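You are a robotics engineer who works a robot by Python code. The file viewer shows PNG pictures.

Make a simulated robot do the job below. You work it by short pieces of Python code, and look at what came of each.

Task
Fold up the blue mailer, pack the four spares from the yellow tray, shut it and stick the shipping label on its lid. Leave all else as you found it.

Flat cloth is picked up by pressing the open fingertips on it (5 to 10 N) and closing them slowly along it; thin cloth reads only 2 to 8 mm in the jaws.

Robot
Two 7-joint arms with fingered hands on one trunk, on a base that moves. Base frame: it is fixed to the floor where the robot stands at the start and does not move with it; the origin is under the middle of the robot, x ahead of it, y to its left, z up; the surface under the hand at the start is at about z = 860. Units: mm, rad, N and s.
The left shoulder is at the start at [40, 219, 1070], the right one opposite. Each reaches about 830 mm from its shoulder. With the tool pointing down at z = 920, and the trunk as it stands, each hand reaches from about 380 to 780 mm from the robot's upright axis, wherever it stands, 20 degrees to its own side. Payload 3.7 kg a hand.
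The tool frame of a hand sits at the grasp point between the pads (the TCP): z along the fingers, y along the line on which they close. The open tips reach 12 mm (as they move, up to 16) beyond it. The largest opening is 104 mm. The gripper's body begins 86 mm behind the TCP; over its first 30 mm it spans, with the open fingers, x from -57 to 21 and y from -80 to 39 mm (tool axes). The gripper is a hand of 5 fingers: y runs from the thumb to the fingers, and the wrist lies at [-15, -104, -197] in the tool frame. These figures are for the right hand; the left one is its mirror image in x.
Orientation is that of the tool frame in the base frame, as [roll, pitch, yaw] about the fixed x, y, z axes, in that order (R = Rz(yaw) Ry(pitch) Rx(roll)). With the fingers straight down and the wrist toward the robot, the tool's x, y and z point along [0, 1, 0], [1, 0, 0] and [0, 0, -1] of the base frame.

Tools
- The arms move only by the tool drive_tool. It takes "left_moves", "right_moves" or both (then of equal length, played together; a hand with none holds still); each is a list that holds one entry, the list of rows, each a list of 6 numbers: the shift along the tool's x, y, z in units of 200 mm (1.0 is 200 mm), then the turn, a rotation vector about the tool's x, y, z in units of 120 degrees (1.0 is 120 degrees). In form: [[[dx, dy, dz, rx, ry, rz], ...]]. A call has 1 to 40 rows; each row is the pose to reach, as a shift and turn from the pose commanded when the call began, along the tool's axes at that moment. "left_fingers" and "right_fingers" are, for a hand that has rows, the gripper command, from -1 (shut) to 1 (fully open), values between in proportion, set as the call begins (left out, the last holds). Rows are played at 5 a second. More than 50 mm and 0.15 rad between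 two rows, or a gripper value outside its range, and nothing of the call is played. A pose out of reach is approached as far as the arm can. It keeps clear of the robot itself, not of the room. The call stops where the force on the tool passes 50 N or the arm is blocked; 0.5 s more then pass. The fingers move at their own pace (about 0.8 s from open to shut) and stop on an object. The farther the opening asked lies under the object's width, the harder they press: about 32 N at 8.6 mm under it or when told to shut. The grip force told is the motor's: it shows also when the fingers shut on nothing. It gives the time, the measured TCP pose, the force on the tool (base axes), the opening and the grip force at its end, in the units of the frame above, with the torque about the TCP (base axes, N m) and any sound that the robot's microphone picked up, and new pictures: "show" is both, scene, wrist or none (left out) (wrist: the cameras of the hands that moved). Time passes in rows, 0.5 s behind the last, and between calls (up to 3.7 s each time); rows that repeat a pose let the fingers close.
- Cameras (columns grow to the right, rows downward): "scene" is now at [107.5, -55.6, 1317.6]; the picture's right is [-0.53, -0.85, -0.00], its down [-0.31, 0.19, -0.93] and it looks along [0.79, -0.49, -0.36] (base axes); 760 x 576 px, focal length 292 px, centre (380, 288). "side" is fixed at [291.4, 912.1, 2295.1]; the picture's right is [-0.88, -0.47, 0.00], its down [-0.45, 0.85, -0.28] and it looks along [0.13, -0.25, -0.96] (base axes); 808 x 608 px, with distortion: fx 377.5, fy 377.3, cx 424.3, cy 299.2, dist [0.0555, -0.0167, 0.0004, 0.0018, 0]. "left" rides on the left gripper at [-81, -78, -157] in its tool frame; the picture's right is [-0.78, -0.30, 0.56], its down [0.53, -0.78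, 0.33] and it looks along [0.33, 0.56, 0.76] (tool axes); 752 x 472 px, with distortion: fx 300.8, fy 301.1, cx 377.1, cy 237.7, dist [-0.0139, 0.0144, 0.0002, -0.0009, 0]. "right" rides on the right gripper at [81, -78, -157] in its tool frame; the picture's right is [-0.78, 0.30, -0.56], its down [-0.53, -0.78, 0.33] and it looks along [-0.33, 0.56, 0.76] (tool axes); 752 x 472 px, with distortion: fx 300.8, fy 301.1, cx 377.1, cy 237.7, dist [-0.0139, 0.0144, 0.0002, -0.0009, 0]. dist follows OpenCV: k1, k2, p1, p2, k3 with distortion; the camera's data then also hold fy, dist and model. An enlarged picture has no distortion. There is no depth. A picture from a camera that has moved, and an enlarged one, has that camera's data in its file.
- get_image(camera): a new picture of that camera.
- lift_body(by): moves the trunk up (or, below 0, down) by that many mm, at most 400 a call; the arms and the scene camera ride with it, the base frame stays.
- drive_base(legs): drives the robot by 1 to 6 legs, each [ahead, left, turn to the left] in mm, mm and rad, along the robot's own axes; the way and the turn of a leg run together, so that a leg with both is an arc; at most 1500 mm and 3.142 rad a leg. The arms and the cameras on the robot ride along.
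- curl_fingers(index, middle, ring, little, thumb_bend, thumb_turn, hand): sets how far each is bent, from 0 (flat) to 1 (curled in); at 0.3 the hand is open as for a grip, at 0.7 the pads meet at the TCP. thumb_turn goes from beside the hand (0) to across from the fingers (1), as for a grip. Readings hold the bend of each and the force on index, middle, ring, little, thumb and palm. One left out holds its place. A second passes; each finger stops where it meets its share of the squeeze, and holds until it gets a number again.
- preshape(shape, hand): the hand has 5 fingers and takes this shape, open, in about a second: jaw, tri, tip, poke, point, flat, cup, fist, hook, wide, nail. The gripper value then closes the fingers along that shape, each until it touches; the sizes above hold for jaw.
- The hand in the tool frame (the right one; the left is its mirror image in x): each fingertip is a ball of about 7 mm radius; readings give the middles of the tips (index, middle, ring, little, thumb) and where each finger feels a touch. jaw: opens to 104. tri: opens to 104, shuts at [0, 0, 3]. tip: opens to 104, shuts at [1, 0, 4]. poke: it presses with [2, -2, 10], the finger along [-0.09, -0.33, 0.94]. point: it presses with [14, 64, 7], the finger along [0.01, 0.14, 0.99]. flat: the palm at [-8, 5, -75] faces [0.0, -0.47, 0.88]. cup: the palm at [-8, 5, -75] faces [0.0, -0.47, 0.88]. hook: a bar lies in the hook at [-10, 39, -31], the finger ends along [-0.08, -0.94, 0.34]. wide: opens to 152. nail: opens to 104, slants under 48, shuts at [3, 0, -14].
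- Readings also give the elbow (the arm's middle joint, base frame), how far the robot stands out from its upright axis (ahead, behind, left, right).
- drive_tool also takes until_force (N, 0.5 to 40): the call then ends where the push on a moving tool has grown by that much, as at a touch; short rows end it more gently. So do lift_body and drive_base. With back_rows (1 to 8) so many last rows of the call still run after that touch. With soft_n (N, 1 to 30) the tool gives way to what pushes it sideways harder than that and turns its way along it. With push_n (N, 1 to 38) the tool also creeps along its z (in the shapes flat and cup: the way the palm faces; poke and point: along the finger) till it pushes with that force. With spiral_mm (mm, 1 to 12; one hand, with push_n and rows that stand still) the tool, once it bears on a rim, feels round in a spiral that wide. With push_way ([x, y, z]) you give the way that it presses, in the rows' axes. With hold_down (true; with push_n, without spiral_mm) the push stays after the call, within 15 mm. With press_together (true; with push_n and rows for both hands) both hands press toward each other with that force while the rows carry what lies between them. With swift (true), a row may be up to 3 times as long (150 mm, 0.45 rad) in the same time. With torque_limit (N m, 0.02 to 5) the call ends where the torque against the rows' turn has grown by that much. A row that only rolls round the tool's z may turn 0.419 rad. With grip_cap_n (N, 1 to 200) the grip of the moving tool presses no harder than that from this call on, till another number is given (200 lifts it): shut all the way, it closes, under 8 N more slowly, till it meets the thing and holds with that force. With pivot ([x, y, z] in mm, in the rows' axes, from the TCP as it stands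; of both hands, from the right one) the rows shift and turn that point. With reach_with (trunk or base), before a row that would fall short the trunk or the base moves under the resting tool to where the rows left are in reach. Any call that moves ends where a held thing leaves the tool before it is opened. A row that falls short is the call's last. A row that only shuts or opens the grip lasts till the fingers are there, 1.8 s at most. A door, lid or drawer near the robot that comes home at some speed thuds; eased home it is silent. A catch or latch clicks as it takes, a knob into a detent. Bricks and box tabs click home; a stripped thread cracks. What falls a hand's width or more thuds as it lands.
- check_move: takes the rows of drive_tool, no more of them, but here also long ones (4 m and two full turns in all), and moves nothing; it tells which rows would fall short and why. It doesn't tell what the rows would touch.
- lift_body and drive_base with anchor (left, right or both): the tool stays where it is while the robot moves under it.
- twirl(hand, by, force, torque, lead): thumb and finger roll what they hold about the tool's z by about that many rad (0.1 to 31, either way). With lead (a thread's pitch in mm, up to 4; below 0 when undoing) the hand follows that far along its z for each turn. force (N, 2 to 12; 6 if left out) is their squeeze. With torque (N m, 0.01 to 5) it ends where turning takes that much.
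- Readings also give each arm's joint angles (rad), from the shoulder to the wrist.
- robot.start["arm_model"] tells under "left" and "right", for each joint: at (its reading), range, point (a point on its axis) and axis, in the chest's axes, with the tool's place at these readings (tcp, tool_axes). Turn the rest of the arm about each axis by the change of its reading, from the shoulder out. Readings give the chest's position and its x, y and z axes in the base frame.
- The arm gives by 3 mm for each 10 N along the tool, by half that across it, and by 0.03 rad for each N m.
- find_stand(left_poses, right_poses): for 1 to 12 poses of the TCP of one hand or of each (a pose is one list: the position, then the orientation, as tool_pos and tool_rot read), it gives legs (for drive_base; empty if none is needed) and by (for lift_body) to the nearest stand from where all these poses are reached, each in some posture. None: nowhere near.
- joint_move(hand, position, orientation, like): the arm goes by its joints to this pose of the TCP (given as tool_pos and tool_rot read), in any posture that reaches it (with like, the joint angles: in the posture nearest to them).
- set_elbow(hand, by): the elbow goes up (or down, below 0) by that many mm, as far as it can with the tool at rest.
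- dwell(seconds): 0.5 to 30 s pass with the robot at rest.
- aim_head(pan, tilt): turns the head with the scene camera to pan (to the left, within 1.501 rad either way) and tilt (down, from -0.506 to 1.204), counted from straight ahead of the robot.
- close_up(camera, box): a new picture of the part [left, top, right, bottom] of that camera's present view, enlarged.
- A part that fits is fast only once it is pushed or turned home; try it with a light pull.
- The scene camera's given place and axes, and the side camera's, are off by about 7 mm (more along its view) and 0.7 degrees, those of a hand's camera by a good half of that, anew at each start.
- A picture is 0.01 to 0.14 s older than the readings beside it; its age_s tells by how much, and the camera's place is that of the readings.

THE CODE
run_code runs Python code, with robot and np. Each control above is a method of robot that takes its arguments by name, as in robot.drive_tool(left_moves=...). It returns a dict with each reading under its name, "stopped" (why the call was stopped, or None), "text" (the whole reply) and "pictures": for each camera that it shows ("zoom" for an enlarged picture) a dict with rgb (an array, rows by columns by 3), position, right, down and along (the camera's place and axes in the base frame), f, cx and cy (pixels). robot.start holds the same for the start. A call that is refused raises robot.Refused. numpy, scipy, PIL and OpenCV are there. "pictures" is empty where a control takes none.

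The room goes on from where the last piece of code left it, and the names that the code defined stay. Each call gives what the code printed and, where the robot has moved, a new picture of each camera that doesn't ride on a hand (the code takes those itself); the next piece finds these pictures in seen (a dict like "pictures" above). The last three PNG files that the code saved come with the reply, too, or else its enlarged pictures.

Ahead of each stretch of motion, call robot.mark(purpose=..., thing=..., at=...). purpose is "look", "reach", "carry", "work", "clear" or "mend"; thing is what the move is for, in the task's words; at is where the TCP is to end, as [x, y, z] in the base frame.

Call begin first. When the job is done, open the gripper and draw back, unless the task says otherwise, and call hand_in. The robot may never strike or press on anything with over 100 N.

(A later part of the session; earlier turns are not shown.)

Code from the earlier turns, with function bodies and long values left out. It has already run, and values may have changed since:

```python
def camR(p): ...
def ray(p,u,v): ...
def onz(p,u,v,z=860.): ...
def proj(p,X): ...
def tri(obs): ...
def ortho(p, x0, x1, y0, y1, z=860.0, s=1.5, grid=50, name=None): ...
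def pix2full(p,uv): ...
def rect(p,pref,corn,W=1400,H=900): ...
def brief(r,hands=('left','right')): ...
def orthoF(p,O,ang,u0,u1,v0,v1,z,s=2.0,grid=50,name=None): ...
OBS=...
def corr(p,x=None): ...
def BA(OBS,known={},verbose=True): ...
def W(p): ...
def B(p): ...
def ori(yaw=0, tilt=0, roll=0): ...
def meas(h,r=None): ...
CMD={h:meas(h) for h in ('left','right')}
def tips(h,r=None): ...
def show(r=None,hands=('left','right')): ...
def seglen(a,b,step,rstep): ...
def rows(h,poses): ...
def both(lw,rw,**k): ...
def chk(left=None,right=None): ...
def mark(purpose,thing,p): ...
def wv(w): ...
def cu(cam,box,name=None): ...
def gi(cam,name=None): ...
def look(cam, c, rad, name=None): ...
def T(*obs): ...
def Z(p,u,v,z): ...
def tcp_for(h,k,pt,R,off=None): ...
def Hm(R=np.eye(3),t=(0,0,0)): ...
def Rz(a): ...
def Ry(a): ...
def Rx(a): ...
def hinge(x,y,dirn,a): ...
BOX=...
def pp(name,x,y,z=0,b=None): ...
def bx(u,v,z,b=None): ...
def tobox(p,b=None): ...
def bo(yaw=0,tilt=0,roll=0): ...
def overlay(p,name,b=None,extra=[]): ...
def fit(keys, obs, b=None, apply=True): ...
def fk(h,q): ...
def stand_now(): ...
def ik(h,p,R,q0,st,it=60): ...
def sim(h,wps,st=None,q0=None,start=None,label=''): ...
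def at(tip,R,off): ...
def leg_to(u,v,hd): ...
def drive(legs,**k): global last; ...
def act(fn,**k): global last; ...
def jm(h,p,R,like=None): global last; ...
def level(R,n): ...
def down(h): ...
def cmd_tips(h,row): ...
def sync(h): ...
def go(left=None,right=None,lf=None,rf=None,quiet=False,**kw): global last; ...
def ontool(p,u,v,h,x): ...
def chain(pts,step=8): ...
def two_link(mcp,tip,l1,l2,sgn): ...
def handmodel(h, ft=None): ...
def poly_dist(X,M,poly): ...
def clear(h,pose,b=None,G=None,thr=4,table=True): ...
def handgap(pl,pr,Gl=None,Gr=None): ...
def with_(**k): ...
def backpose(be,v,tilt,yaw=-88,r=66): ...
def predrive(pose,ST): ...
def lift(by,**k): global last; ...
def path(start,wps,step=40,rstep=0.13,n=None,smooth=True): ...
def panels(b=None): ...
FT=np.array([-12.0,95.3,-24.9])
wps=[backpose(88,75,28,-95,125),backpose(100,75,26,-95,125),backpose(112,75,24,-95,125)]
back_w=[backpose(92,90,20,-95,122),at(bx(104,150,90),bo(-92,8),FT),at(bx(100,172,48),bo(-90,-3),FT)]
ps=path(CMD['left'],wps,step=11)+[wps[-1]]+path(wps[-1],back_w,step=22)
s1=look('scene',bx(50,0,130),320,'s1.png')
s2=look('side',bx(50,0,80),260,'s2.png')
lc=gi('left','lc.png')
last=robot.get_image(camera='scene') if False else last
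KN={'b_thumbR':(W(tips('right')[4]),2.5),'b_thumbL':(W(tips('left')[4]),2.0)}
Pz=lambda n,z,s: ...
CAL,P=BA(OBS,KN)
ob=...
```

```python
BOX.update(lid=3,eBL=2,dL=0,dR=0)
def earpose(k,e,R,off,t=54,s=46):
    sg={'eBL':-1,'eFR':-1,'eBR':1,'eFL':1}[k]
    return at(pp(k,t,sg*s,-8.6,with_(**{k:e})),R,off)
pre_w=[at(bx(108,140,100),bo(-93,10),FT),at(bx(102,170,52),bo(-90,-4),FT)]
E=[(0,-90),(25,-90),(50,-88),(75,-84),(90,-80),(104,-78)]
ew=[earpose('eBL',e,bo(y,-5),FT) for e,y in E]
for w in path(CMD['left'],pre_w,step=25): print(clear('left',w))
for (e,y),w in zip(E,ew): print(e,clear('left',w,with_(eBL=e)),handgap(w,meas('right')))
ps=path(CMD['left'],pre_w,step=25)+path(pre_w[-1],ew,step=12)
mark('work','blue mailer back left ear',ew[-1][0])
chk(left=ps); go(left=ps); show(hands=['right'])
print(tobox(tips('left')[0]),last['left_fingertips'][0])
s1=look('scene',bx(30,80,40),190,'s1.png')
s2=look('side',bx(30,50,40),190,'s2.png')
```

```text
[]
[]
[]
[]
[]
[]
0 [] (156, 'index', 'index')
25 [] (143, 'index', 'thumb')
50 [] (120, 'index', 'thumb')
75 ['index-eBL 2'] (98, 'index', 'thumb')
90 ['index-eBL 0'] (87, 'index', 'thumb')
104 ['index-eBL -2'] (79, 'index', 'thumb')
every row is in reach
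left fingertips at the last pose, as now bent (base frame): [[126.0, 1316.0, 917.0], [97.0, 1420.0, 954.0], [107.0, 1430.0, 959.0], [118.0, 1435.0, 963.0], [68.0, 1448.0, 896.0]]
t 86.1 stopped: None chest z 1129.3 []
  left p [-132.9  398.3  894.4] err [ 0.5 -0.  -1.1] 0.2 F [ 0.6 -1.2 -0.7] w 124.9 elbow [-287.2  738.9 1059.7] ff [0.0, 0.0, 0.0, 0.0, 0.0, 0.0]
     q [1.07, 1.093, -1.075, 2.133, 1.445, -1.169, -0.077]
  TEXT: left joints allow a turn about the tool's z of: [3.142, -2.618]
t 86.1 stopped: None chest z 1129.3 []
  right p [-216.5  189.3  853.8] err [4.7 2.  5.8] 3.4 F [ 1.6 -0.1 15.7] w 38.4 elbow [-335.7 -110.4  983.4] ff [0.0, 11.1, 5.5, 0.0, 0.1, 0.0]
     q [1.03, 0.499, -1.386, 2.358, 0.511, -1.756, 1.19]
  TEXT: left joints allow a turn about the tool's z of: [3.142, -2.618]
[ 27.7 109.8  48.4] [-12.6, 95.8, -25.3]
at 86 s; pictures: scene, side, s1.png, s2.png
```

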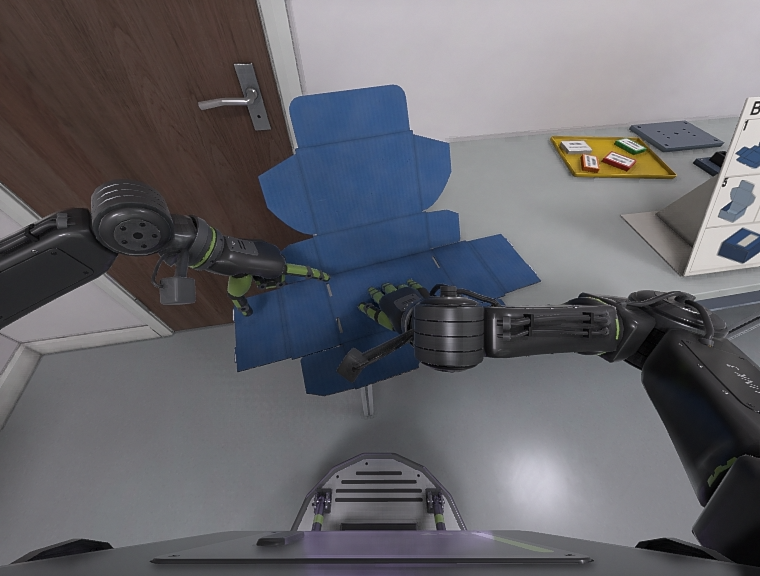

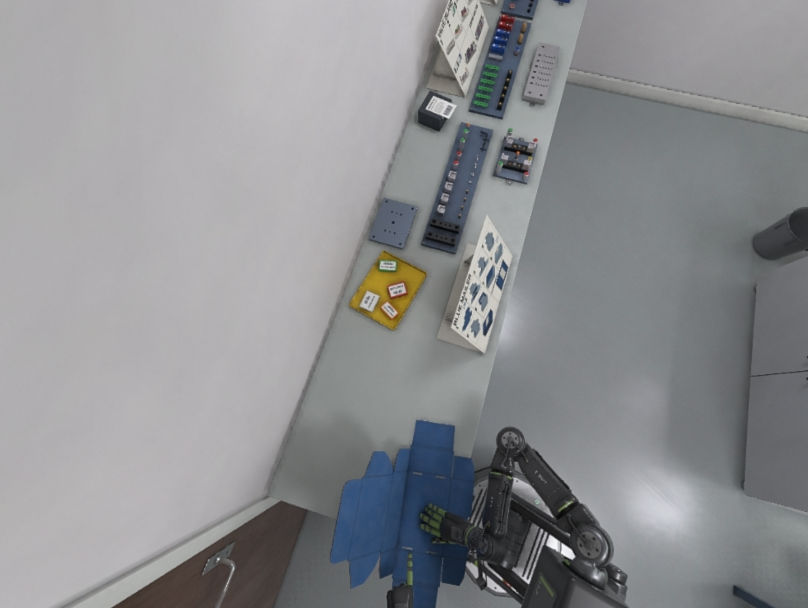

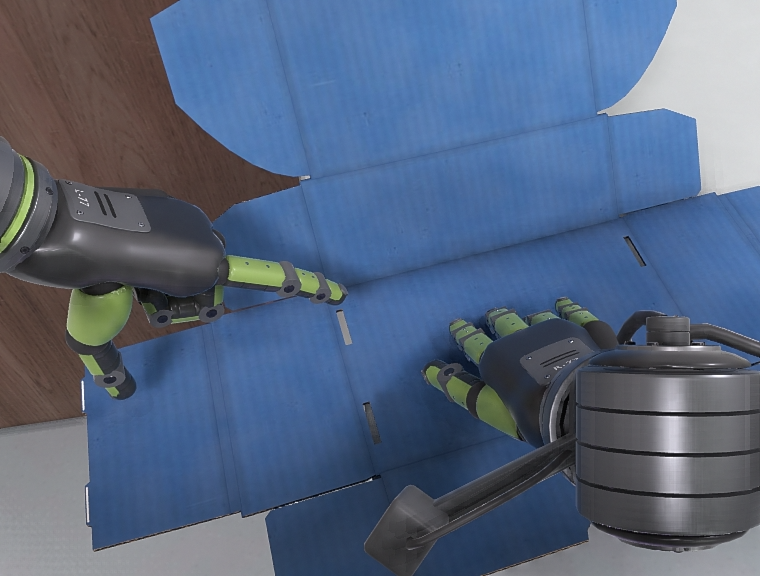

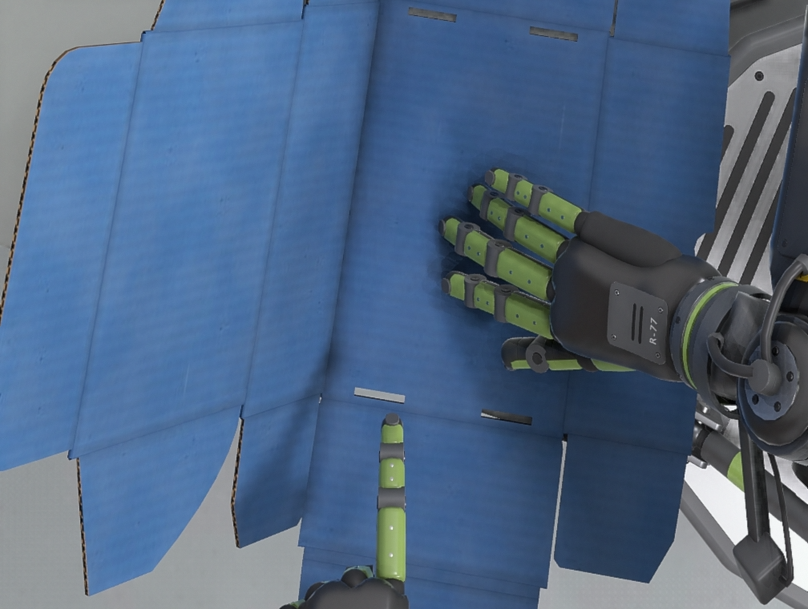

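```python
s3=look('scene',bx(100,0,100),320,'s3.png')
s4=look('side',bx(100,0,80),260,'s4.png')
```

```text
at 86 s; pictures: s3.png, s4.png
```

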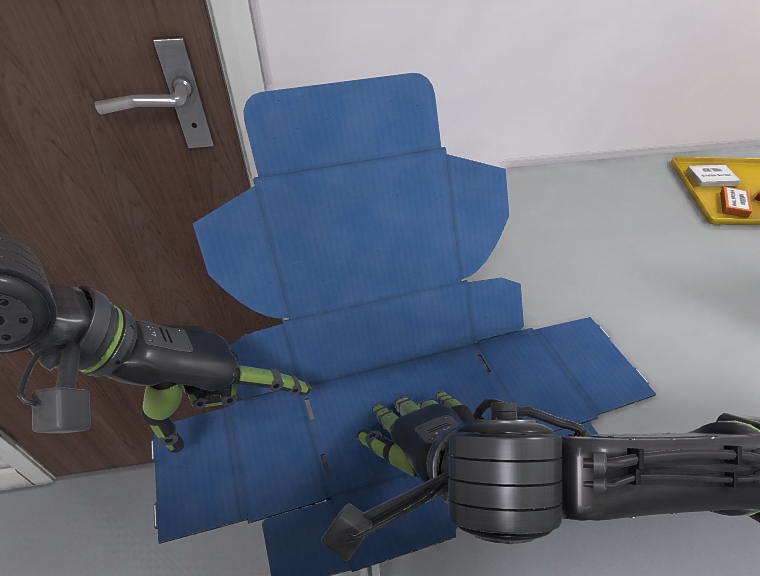

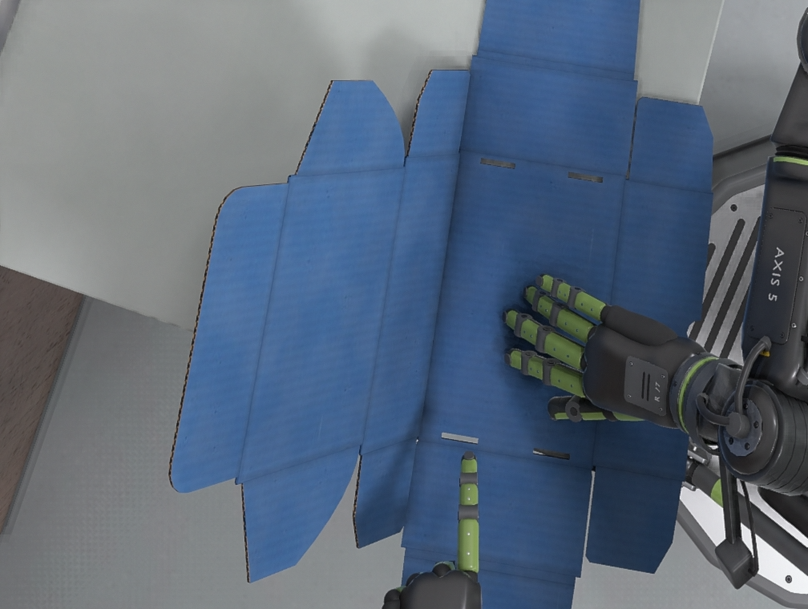

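```python
ob=[(s4,585,178,'base',-40.3,-111.6),(s4,551,454,'base',-40.3,111.6),(s4,498,163,'base',40.3,-111.6),(s4,460,438,'base',40.3,111.6),(s4,654,573,'eFL',71.5,61.5),
(s3,309,409,'base',40.3,111.6),(s3,325,465,'base',-40.3,111.6),(s3,484,363,'base',40.3,-111.6),
(s3,253,178,'lid',150.5,107.4),(s3,445,147,'lid',150.5,-107.4),(s4,289,176,'lid',150.5,-107.4),(s4,236,483,'lid',150.5,107.4),
(s3,466,280,'back',80,-115.5),(s3,282,319,'back',80,115.5),(s4,406,158,'back',80,-115.5),(s4,359,455,'back',80,115.5),
(s4,357,547,'eBL',71.5,-61.5),(s3,520,282,'eBR',71.5,61.5),(s4,431,70,'eBR',71.5,61.5),(s3,193,224,'dL',71,-117.5),(s4,249,582,'dL',71,-117.5),(s3,506,169,'dR',71,117.5),(s4,333,81,'dR',71,117.5),
(s3,590,317,'r2R',78.3,70.4),(s3,656,395,'r2R',78.3,-70.4),(s3,159,544,'r2L',78.3,70.4)]
BOX['back']=60
fit(['u','v','th','back','lid','eBL','dL','dR'],ob)
```

```text
{'u': -123.2, 'v': 187.5, 'th': 8.3, 'back': 55.7, 'lid': 1.8, 'eBL': -0.9, 'dL': 1.9, 'dR': 1.2} res mm [0.4 0.6 0.5 0.3 1.1 0.5 1.2 0.6 0.4 0.5 0.5 0.3 1.1 3.3 1.5 0.9 0.6 2.4 0.6 0.4 0.7 1.5 0.8 0.3 1.4 2.1]
at 86 s; pictures: none, as the robot has not moved
```

```python
BOX.update(lid=2,eBL=0,dL=0,dR=0)
w1=[at(bx(40,205,62),bo(-85,0),FT),at(bx(120,222,58),bo(-92,20),FT),at(bx(146,190,52),bo(-93,33),FT),backpose(46,80,34,-93,85)]
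A3=[(56,72,34,85),(70,70,31,85),(85,70,20,86),(100,70,9,87),(115,70,2,88),(132,70,-2,88)]
w2=[backpose(be,v,t,-92,r_) for be,v,t,r_ in A3]
p1=path(CMD['left'],w1,step=30); p2=path(w1[-1],w2,step=10)
for w in p1: print(clear('left',w),end=' ')
print()
for x,w in zip(A3,w2): print(x,clear('left',w,with_(back=x[0])),[c for c in clear('right',meas('right'),with_(back=x[0],lid=5),table=False,thr=20) if 'base' not in c],handgap(w,meas('right')))
print(len(p1),len(p2)); chk(left=p1+p2)
```

```text
[] [] [] [] [] [] [] [] [] [] [] [] [] 
(56, 72, 34, 85) ['index-back 1', 'index-lid -2', 'index-dL -3'] [] (129, 'index', 'index')
(70, 70, 31, 85) ['index-back 1', 'index-lid -1', 'index-dL -2'] [] (118, 'index', 'index')
(85, 70, 20, 86) ['index-back 2', 'index-lid -0', 'index-dL -0', 'palm-dL 0'] [] (105, 'index', 'index')
(100, 70, 9, 87) ['index-back 3', 'index-lid -0'] [] (91, 'index', 'index')
(115, 70, 2, 88) ['index-back 4', 'index-lid 0'] [] (74, 'index', 'index')
(132, 70, -2, 88) ['index-back 4', 'index-lid 0'] ['flange-tuck 6'] (52, 'index', 'index')
13 16
every row is in reach
left fingertips at the last pose, as now bent (base frame): [[142.0, 1283.0, 933.0], [131.0, 1386.0, 969.0], [144.0, 1393.0, 975.0], [156.0, 1396.0, 978.0], [111.0, 1418.0, 910.0]]
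at 86 s; pictures: scene, side
```

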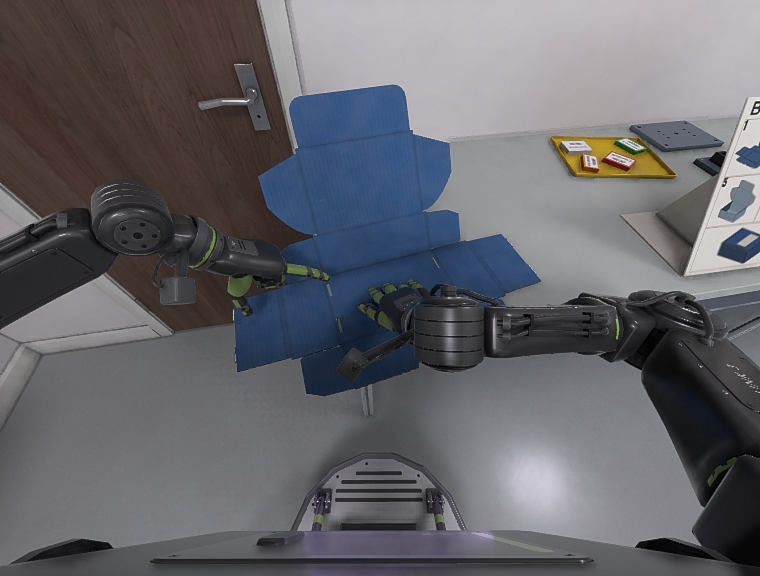

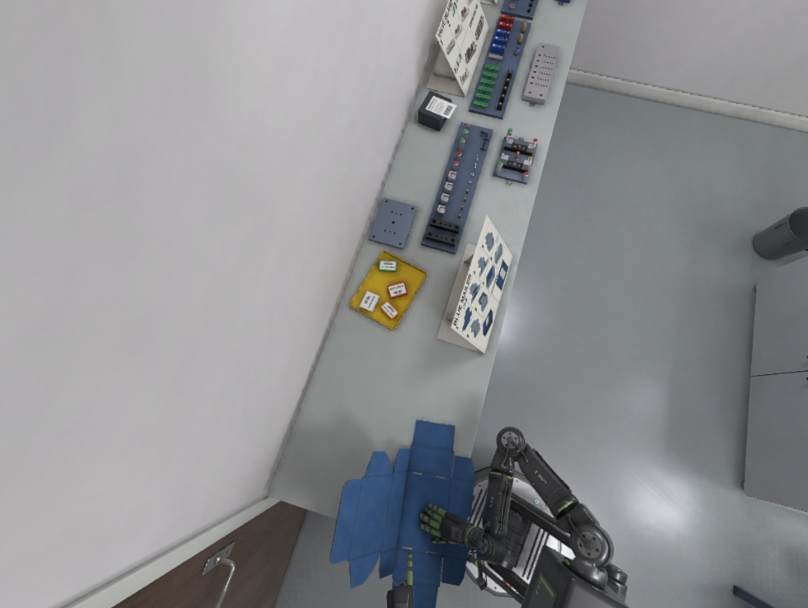

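```python
mark('work','blue mailer back wall',w2[-1][0])
go(left=p1+p2); show(hands=['right'])
t=tobox(tips('left')[0]); print(t,last['left_fingertips'][0],np.degrees(np.arctan2(t[2]+1.4,t[0]-77.5))+5.6)
s1=look('scene',bx(0,0,100),320,'s1.png')
s2=look('side',bx(0,0,80),260,'s2.png')
lc=gi('left','lc.png')
```

```text
t 92.4 stopped: None chest z 1125.9 []
  left p [-105.7  359.7  910.2] err [ 1.7  2.5 -1.3] 0.4 F [1.8 1.3 1.4] w 128.2 elbow [-243.5  710.5 1087.8] ff [2.6, 0.0, 0.0, 0.0, 0.1, 0.1]
     q [1.354, 0.979, -1.347, 1.946, 1.688, -1.077, -0.374]
  TEXT: left joints allow a turn about the tool's z of: [2.793, -2.967]
t 92.4 stopped: None chest z 1125.9 []
  right p [-217.7  189.3  851.1] err [3.4 2.  3.1] 3.1 F [-2.8 -0.8 13.9] w 38.4 elbow [-334.8 -110.   982.5] ff [0.0, 12.4, 1.2, 0.1, 0.0, 0.1]
     q [1.03, 0.497, -1.384, 2.363, 0.513, -1.765, 1.197]
  TEXT: left joints allow a turn about the tool's z of: [2.793, -2.967]
[29.  68.5 71.2] [-10.5, 98.8, -27.1] 129.3416660793859
at 93 s; pictures: scene, side, s1.png, s2.png, lc.png
```

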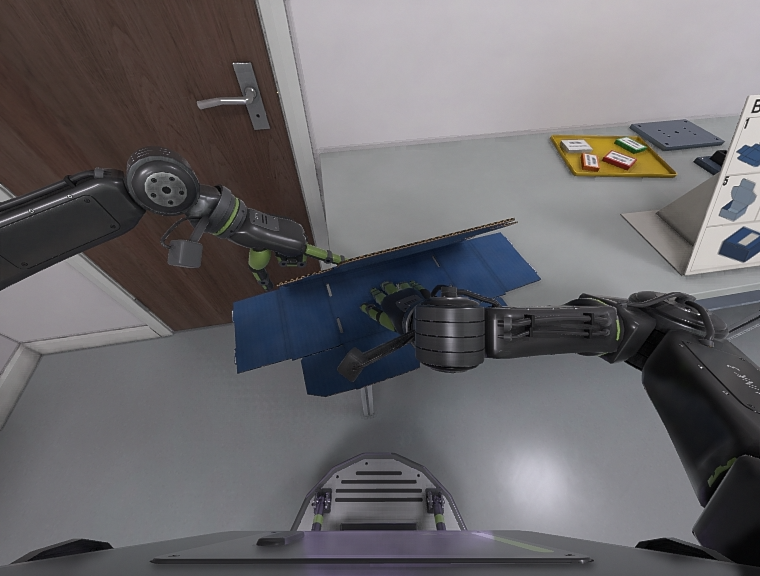

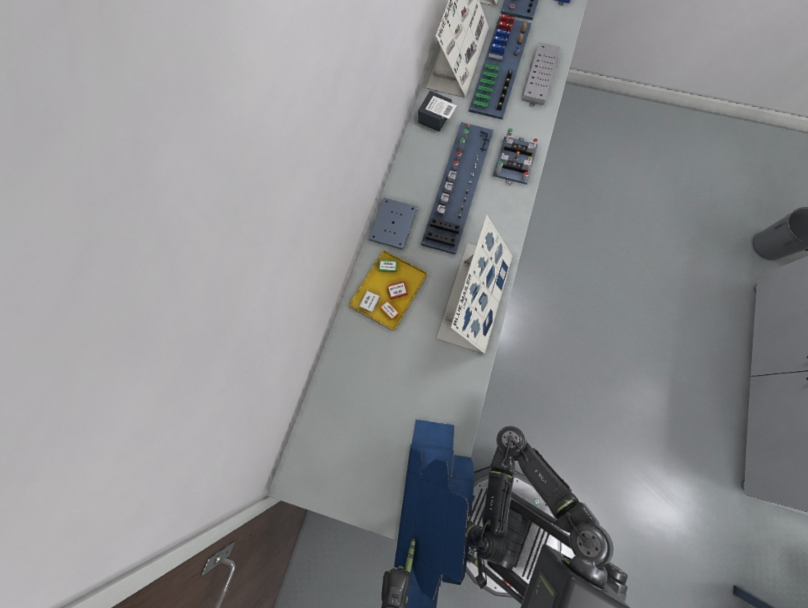

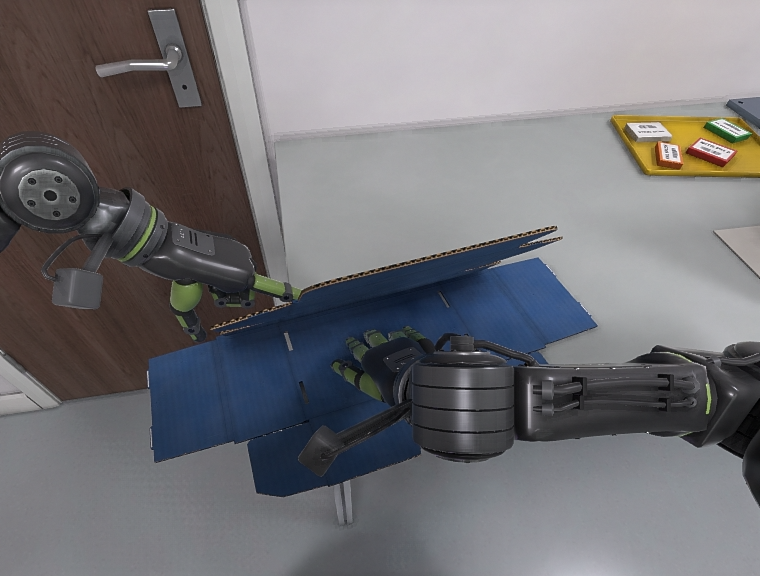

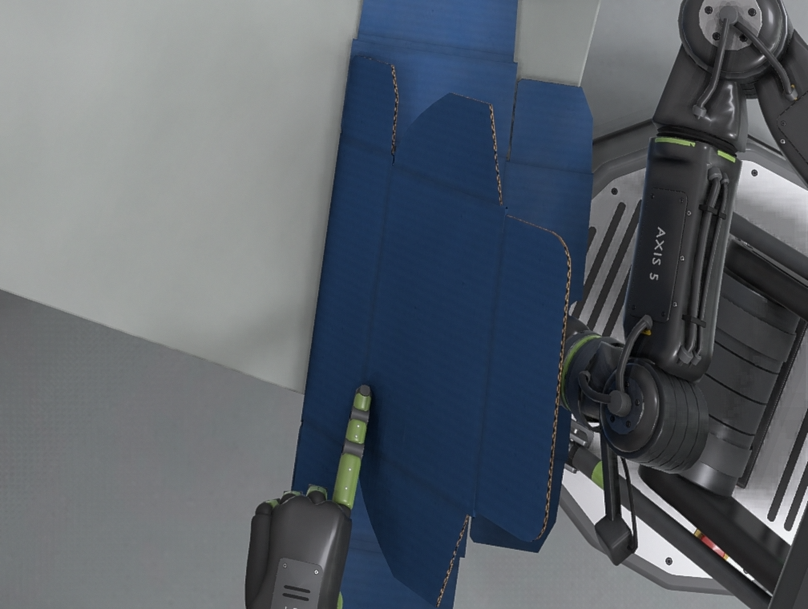

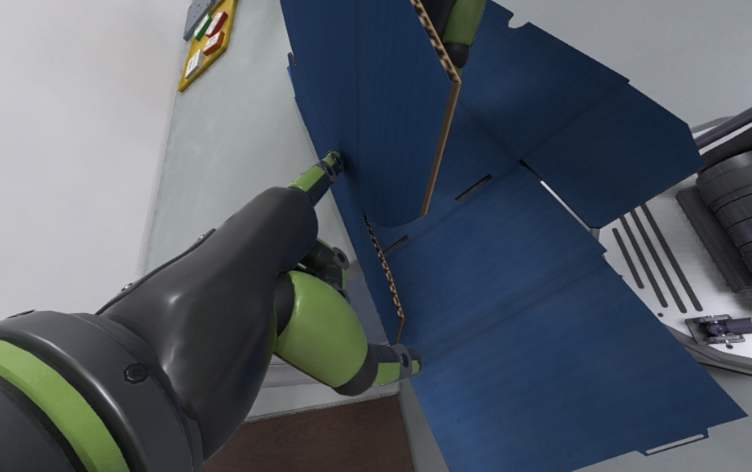

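```python
ob=[(s2,583,87,'eFR',71.5,-61.5,1.4),(s2,538,552,'eFL',71.5,61.5,1.4),(s1,288,342,'base',40.3,111.6),(s1,304,392,'base',-40.3,111.6),(s1,444,299,'base',40.3,-111.6),(s1,538,258,'r2R',78.3,70.4),(s1,597,325,'r2R',78.3,-70.4),(s1,155,462,'r2L',78.3,70.4),
(s2,505,207,'lid',150.5,-107.4,0),(s2,493,105,'dR',71,117.5,0),(s2,393,162,'back',80,-115.5,0),(lc,457,80,'dL',71,-117.5,0),(lc,402,316,'eBL',71.5,-61.5,0),(lc,474,188,'base',-40.3,111.6)]
BOX['back']=128; fit(['u','v','th','back','lid'],ob)
w3=[backpose(be,v,t,-92,r_) for be,v,t,r_ in [(115,70,2,86),(100,72,5,82),(86,80,6,76),(72,95,6,70)]]
ps=path(CMD['left'],w3,step=12)
mark('clear','blue mailer back wall',w3[-1][0])
go(left=ps+[ps[-1]]*2)
s1=look('scene',bx(50,0,130),320,'s1.png')
s2=look('side',bx(50,0,80),260,'s2.png')
lc=gi('left','lc.png')
```

```text
{'u': -124.2, 'v': 185.8, 'th': 8.9, 'back': 127.9, 'lid': 1.6} res mm [1.  0.5 1.1 0.7 0.4 0.7 1.4 0.3 1.8 2.4 5.6 2.  3.3 2.3]
t 95.2 stopped: None chest z 1126.8 []
  left p [-32.7 389.1 888.8] err [-0.8 -0.5 -1.6] 0.3 F [ 0.2 -0.  -0.5] w 124.4 elbow [-247.6  714.  1072.4] ff [0.1, 0.0, 0.0, 0.1, 0.0, 0.0]
     q [1.243, 0.97, -1.278, 1.627, 1.894, -1.021, -0.782]
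  TEXT: left joints allow a turn about the tool's z of: [2.443, -3.316]
at 95 s; pictures: scene, side, s1.png, s2.png, lc.png
```

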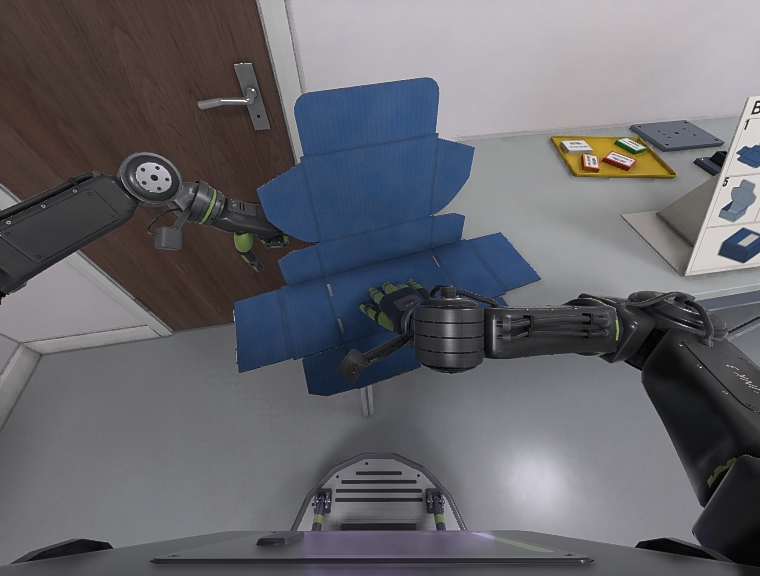

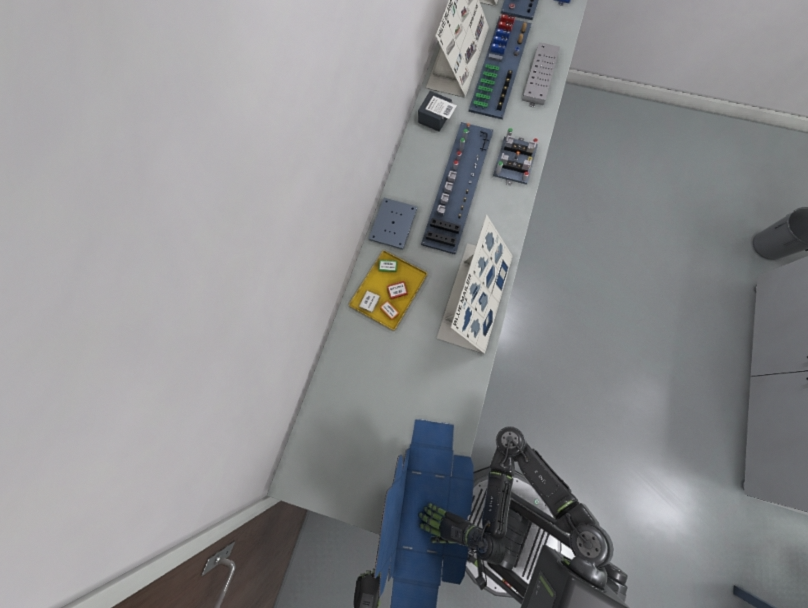

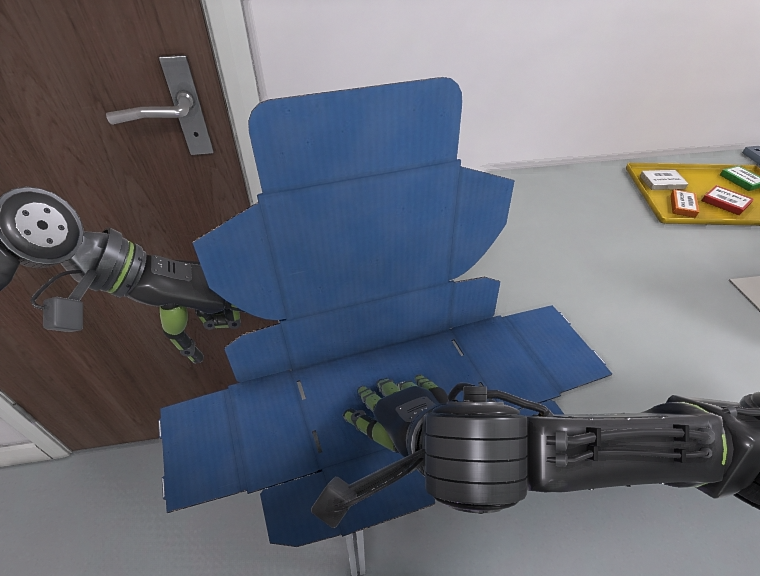

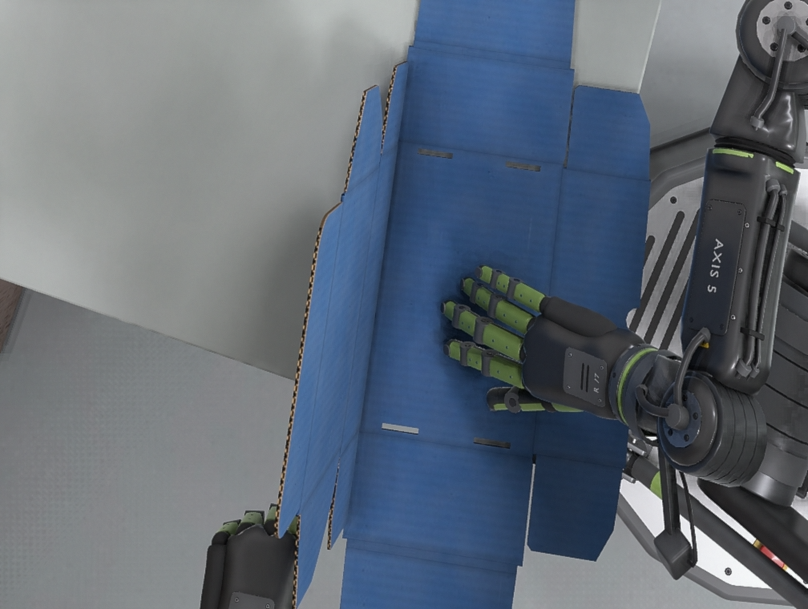

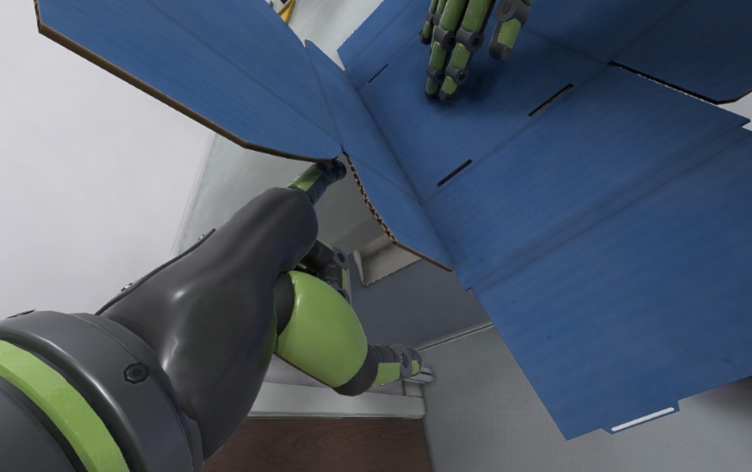

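```python
ob=[(s2,523,166,'base',-40.3,-111.6),(s2,492,443,'base',-40.3,111.6),(s2,436,154,'base',40.3,-111.6),(s2,400,428,'base',40.3,111.6),(s2,597,561,'eFL',71.5,61.5),
(s1,301,390,'base',40.3,111.6),(s1,316,442,'base',-40.3,111.6),(s1,458,347,'base',40.3,-111.6),(lc,454,173,'base',40.3,111.6),(lc,551,100,'base',-40.3,111.6),
(s1,258,196,'lid',150.5,107.4),(s1,460,159,'lid',150.5,-107.4),(s2,342,203,'lid',150.5,-107.4),
(s1,453,280,'back',80,-115.5),(s1,280,320,'back',80,115.5),(lc,346,152,'back',80,115.5),
(s1,225,348,'eBL',71.5,-61.5),(s2,330,548,'eBL',71.5,-61.5),(lc,394,240,'eBL',71.5,-61.5),(s1,500,280,'eBR',71.5,61.5),(s1,193,242,'dL',71,-117.5),(lc,40,26,'dL',71,-117.5),(s1,514,180,'dR',71,117.5),(s2,366,90,'dR',71,117.5),
(s1,553,305,'r2R',78.3,70.4),(s1,612,373,'r2R',78.3,-70.4),(s1,161,408,'r2L',78.3,-70.4),(s1,167,512,'r2L',78.3,70.4)]
BOX['back']=80
fit(['u','v','th','back','lid','eBL','dL','dR'],ob)
print(clear('left',meas('left'),thr=15))
```

```text
{'u': -122.1, 'v': 184.9, 'th': 9.0, 'back': 81.1, 'lid': 2.5, 'eBL': 0.2, 'dL': 1.8, 'dR': 0.4} res mm [0.2 1.  0.9 0.8 2.1 0.4 1.6 0.5 1.2 1.1 1.  0.5 6.2 1.1 2.5 2.9 1.  0.6 3.8 2.1 1.2 1.6 0.9 1.  1.2 0.7 0.5 0.4]
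['index-back 8', 'index-eBL 9', 'index-lid 10', 'index-dL 7', 'palm-dL 10']
at 95 s; pictures: none, as the robot has not moved
```

```python
BOX.update(lid=2,eBL=0,dL=0,dR=0)
pre_w=[at(bx(106,140,56),bo(-92,2),FT),at(bx(102,169,48),bo(-90,-4),FT)]
E=[(0,-90),(25,-90),(50,-87),(75,-82),(95,-74),(115,-68),(137,-62)]
ew=[earpose('eBL',e,bo(y,-6),FT,t=54,s=44) for e,y in E]
for w in path(CMD['left'],pre_w,step=25): print(clear('left',w),end=' ')
for (e,y),w in zip(E,ew): print(e,clear('left',w,with_(eBL=e),thr=8),handgap(w,meas('right')),clear('right',meas('right'),with_(eBL=e),table=False,thr=15))
ps=path(CMD['left'],pre_w,step=22)+path(pre_w[-1],ew,step=13)
mark('work','blue mailer back left ear',ew[-1][0])
chk(left=ps); go(left=ps); show(hands=['right'])
print(tobox(tips('left')[0]),last['left_fingertips'][0])
s1=look('scene',bx(30,80,40),190,'s1.png')
s2=look('side',bx(30,50,40),190,'s2.png')
```

```text
[] [] [] [] 0 ['index-eBL -2'] (150, 'index', 'index') ['index-base 3', 'middle-base -4', 'ring-base -3']
25 ['index-eBL 1'] (135, 'index', 'thumb') ['index-base 3', 'middle-base -4', 'ring-base -3']
50 ['index-eBL 1'] (113, 'index', 'thumb') ['index-base 3', 'middle-base -4', 'ring-base -3']
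75 ['index-eBL 0'] (91, 'index', 'thumb') ['index-base 3', 'middle-base -4', 'ring-base -3']
95 ['index-eBL -0'] (76, 'index', 'thumb') ['index-base 3', 'middle-base -4', 'ring-base -3']
115 ['index-eBL -1'] (67, 'index', 'index') ['index-base 3', 'middle-base -4', 'ring-base -3']
137 ['index-eBL -1'] (58, 'index', 'index') ['index-base 3', 'middle-base -4', 'ring-base -3']
every row is in reach
left fingertips at the last pose, as now bent (base frame): [[155.0, 1298.0, 910.0], [94.0, 1379.0, 955.0], [102.0, 1391.0, 960.0], [111.0, 1399.0, 964.0], [58.0, 1398.0, 898.0]]
t 99.0 stopped: None chest z 1126.8 []
  left p [-144.4  357.   896.6] err [-1.5 -0.1 -0.1] 0.3 F [-0.5  1.  -0.2] w 130.9 elbow [-252.4  718.8 1090.8] ff [1.2, 0.0, 0.1, 0.1, 0.1, 0.1]
     q [1.356, 1.002, -1.407, 2.238, 1.211, -1.152, 0.522]
  TEXT: left joints allow a turn about the tool's z of: [3.491, -2.269]
t 99.0 stopped: None chest z 1126.8 []
  right p [-218.1  186.2  851.9] err [ 3.1 -1.1  3.9] 3.2 F [-0.3 -3.1 12.2] w 38.4 elbow [-335.4 -111.9  981.2] ff [0.0, 12.0, 0.0, 0.1, 0.0, 0.0]
     q [1.03, 0.499, -1.377, 2.361, 0.52, -1.773, 1.204]
  TEXT: left joints allow a turn about the tool's z of: [3.491, -2.269]
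[51.  79.8 54.3] [-3.0, 101.4, -31.6]
at 99 s; pictures: scene, side, s1.png, s2.png
```

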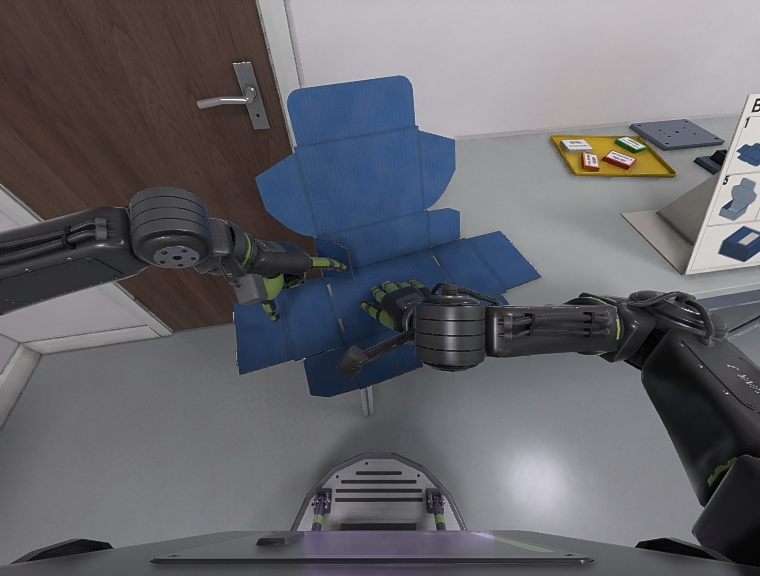

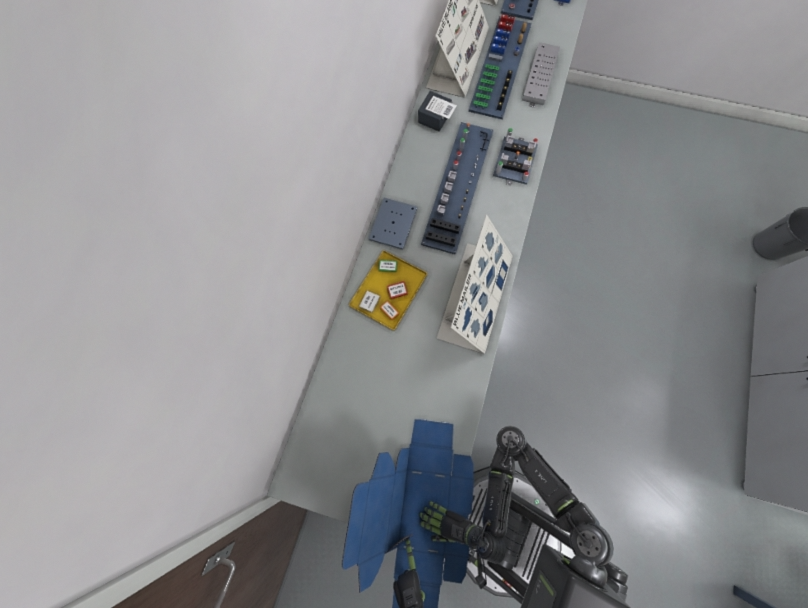

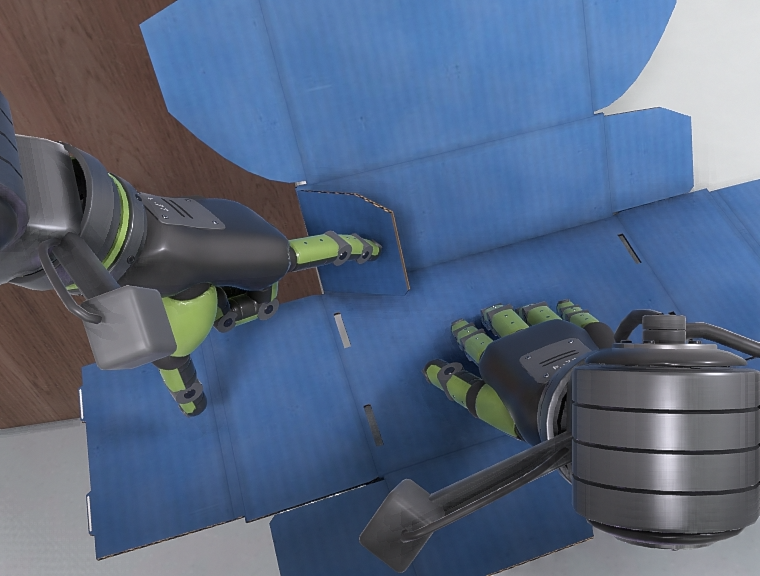

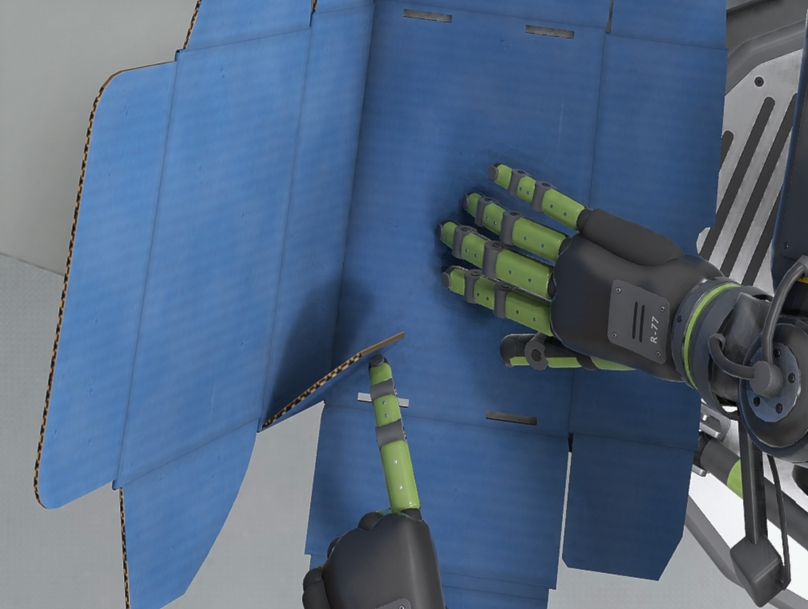

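```python
ob=[(s2,550,31,'base',-40.3,-111.6),(s2,511,416,'base',-40.3,111.6),(s2,428,16,'base',40.3,-111.6),(s2,383,399,'base',40.3,111.6),(s2,659,580,'eFL',71.5,61.5),
(s1,341,330,'base',40.3,111.6),(s1,373,425,'base',-40.3,111.6),(s1,629,248,'base',40.3,-111.6),(s1,96,559,'r2L',78.3,70.4),
(s2,177,50,'lid',150.5,-107.4),(s2,114,488,'lid',150.5,107.4),(s1,603,113,'back',80,-115.5),(s1,296,186,'back',80,115.5),(s2,259,431,'back',80,115.5),
(s1,393,211,'eBL',71.5,-61.5,0),(s1,408,290,'eBL',71.5,-3,0),(s2,404,334,'eBL',71.5,-3,0),(s2,362,352,'eBL',71.5,-61.5,0),(s1,140,24,'dL',71,-117.5)]
BOX.update(back=68,eBL=120)
fit(['u','v','th','back','lid','eBL'],ob)
overlay(s1,'o1.png')
```

```text
{'u': -123.8, 'v': 183.5, 'th': 9.8, 'back': 62.8, 'lid': 2.1, 'eBL': 134.7} res mm [0.4 0.4 0.2 0.5 1.5 1.2 0.6 0.5 1.1 0.5 0.4 1.4 2.2 1.5 4.6 4.9 2.6 4.5 1.6]
at 99 s; pictures: o1.png
```

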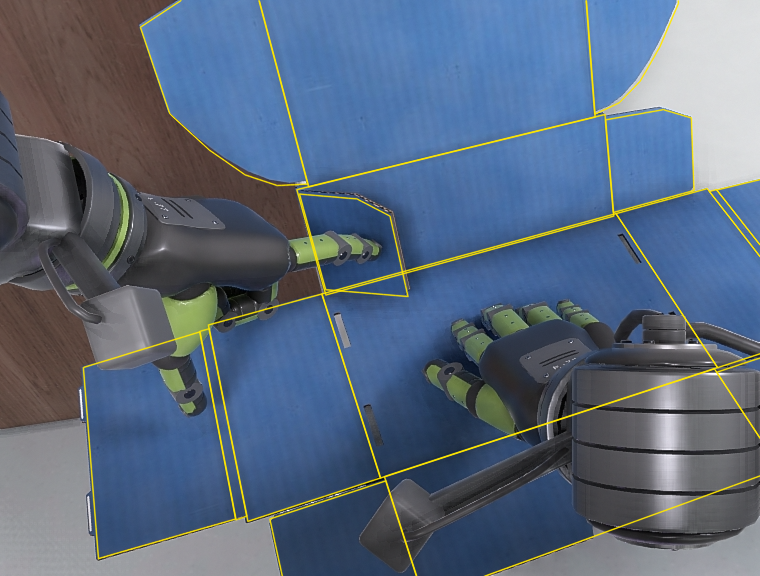

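```python
BOX.update(back=80,lid=2,eBL=85)
lw=[at(bx(22,112,52),bo(-66,-4),FT),at(bx(5,170,66),bo(-64,0),FT),at(bx(-20,215,85),bo(-62,6),FT)]
pr,Rr=CMD['right']
rw=[(pr+[0,0,18],Rr),(pr+[-10,-15,70],Rz(10)@Rr)]
mark('clear','blue mailer back left ear',lw[-1][0])
l1=path(CMD['left'],lw[:2],step=18)
go(left=l1,quiet=True)
l,rr=both(lw[2:],rw,step=22)
go(l,rr)
s1=look('scene',bx(50,0,130),320,'s1.png')
s2=look('side',bx(50,0,80),260,'s2.png')
```

```text
t 102.8 stopped: None chest z 1128.8 []
  left p [-201.6  445.2  905.7] err [ 2.6 -2.7 -0.6] 0.3 F [-0.   0.3 -0.1] w 125.1 elbow [-391.4  802.4 1124.2] ff [0.0, 0.0, 0.0, 0.0, 0.0, 0.1]
     q [1.248, 1.532, -1.381, 2.512, 1.272, -0.846, 0.298]
  right p [-220.2  183.3  880.3] err [ 2.6 -2.1  0.7] 0.2 F [-0.9  0.7 -0.3] w 38.8 elbow [-324.7 -116.9 1003.6] ff [0.1, 0.0, 0.1, 0.0, 0.1, 0.0]
     q [1.091, 0.513, -1.297, 2.37, 0.695, -1.77, 1.124]
  TEXT: left hand out of reach, approached as far as the arm can: row 2 (row 2: joint 4 at its end (1 is at the shoulder); short by 9.0 mm and 0.017 rad) | left joints allow a turn about the tool's z of: [3.84, 0.0] | right joints allow a turn about the tool's z of: [1.571, -4.189]
at 103 s; pictures: scene, side, s1.png, s2.png
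```

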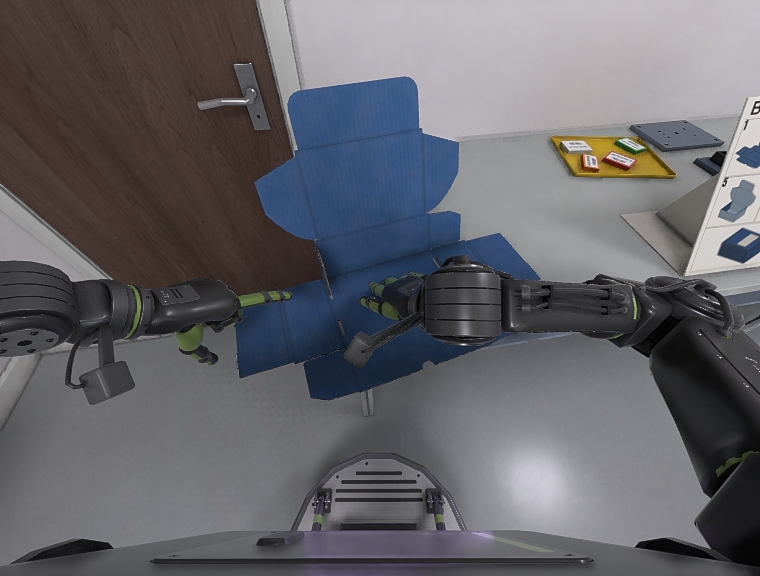

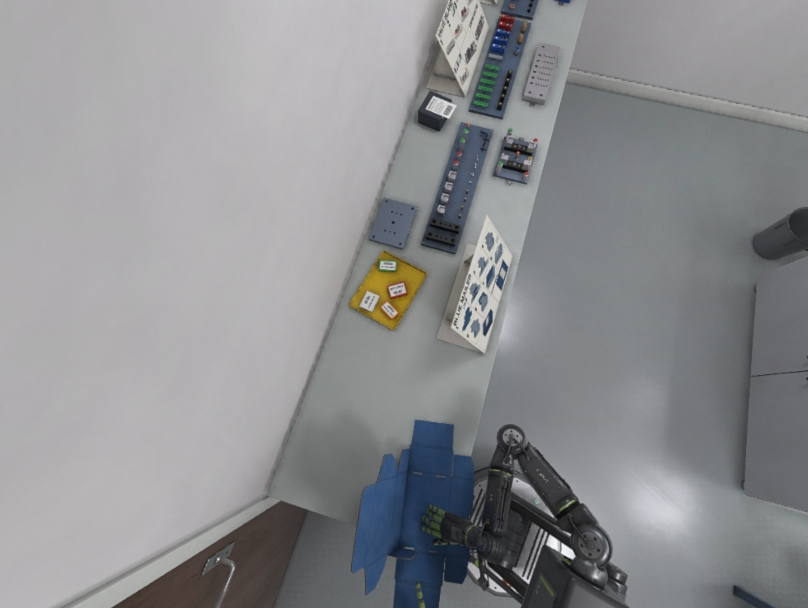

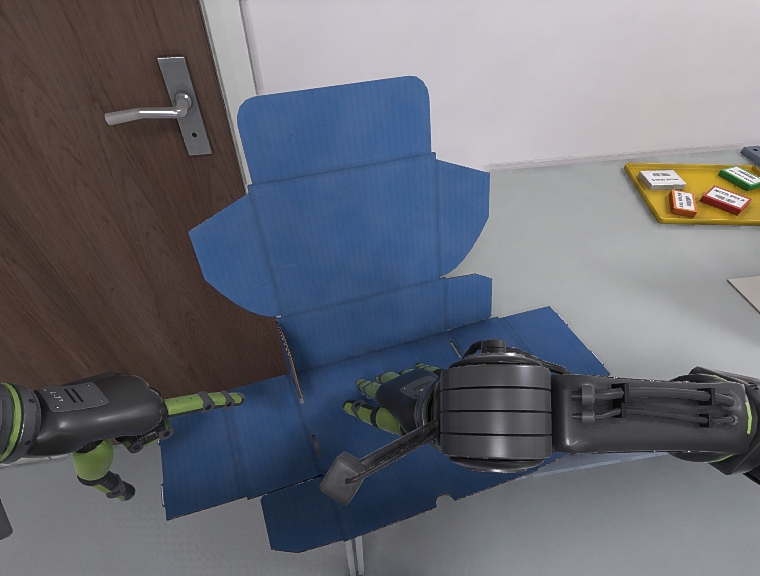

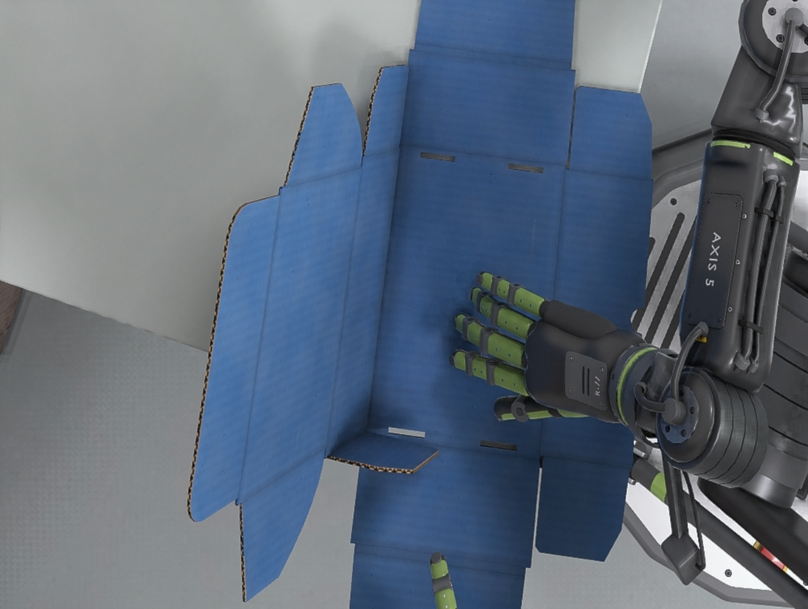

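```python
ob=[(s2,525,168,'base',-40.3,-111.6),(s2,498,445,'base',-40.3,111.6),(s2,438,157,'base',40.3,-111.6),(s2,407,432,'base',40.3,111.6),(s2,604,561,'eFL',71.5,61.5),(s2,640,94,'eFR',71.5,-61.5),
(s1,316,443,'base',-40.3,111.6),(s1,167,520,'r2L',78.3,70.4),(s1,550,306,'r2R',78.3,70.4),
(s1,247,185,'lid',150.5,107.4),(s1,435,152,'lid',150.5,-107.4),(s2,280,189,'lid',150.5,-107.4),(s2,237,503,'lid',150.5,107.4),
(s1,446,277,'back',80,-115.5),(s1,277,317,'back',80,115.5),(s2,363,156,'back',80,-115.5),(s2,327,457,'back',80,115.5),
(s1,492,278,'eBR',71.5,61.5),(s2,383,68,'eBR',71.5,61.5),(s1,188,233,'dL',71,-117.5),(s1,490,173,'dR',71,117.5),(s2,313,86,'dR',71,117.5),(s2,245,601,'dL',71,-117.5),
(s2,437,451,'eBL',71.5,-3,0),(s2,413,471,'eBL',71.5,-61.5,0),(s1,301,402,'eBL',71.5,-3,0)]
fit(['u','v','th','back','lid','eBL'],ob)
s3=look('side',bx(50,0,80),260,'s3.png')
overlay(s1,'o1.png')
```

```text
{'u': -125.6, 'v': 184.8, 'th': 9.9, 'back': 70.1, 'lid': -0.9, 'eBL': 90.6} res mm [0.2 0.6 0.6 0.6 1.4 0.7 3.2 1.2 1.4 0.9 0.2 1.2 0.7 1.1 4.  0.9 0.8 1.4 0.4 1.1 0.9 1.3 1.4 1.  0.5 2.3]
at 103 s; pictures: s3.png, o1.png
```

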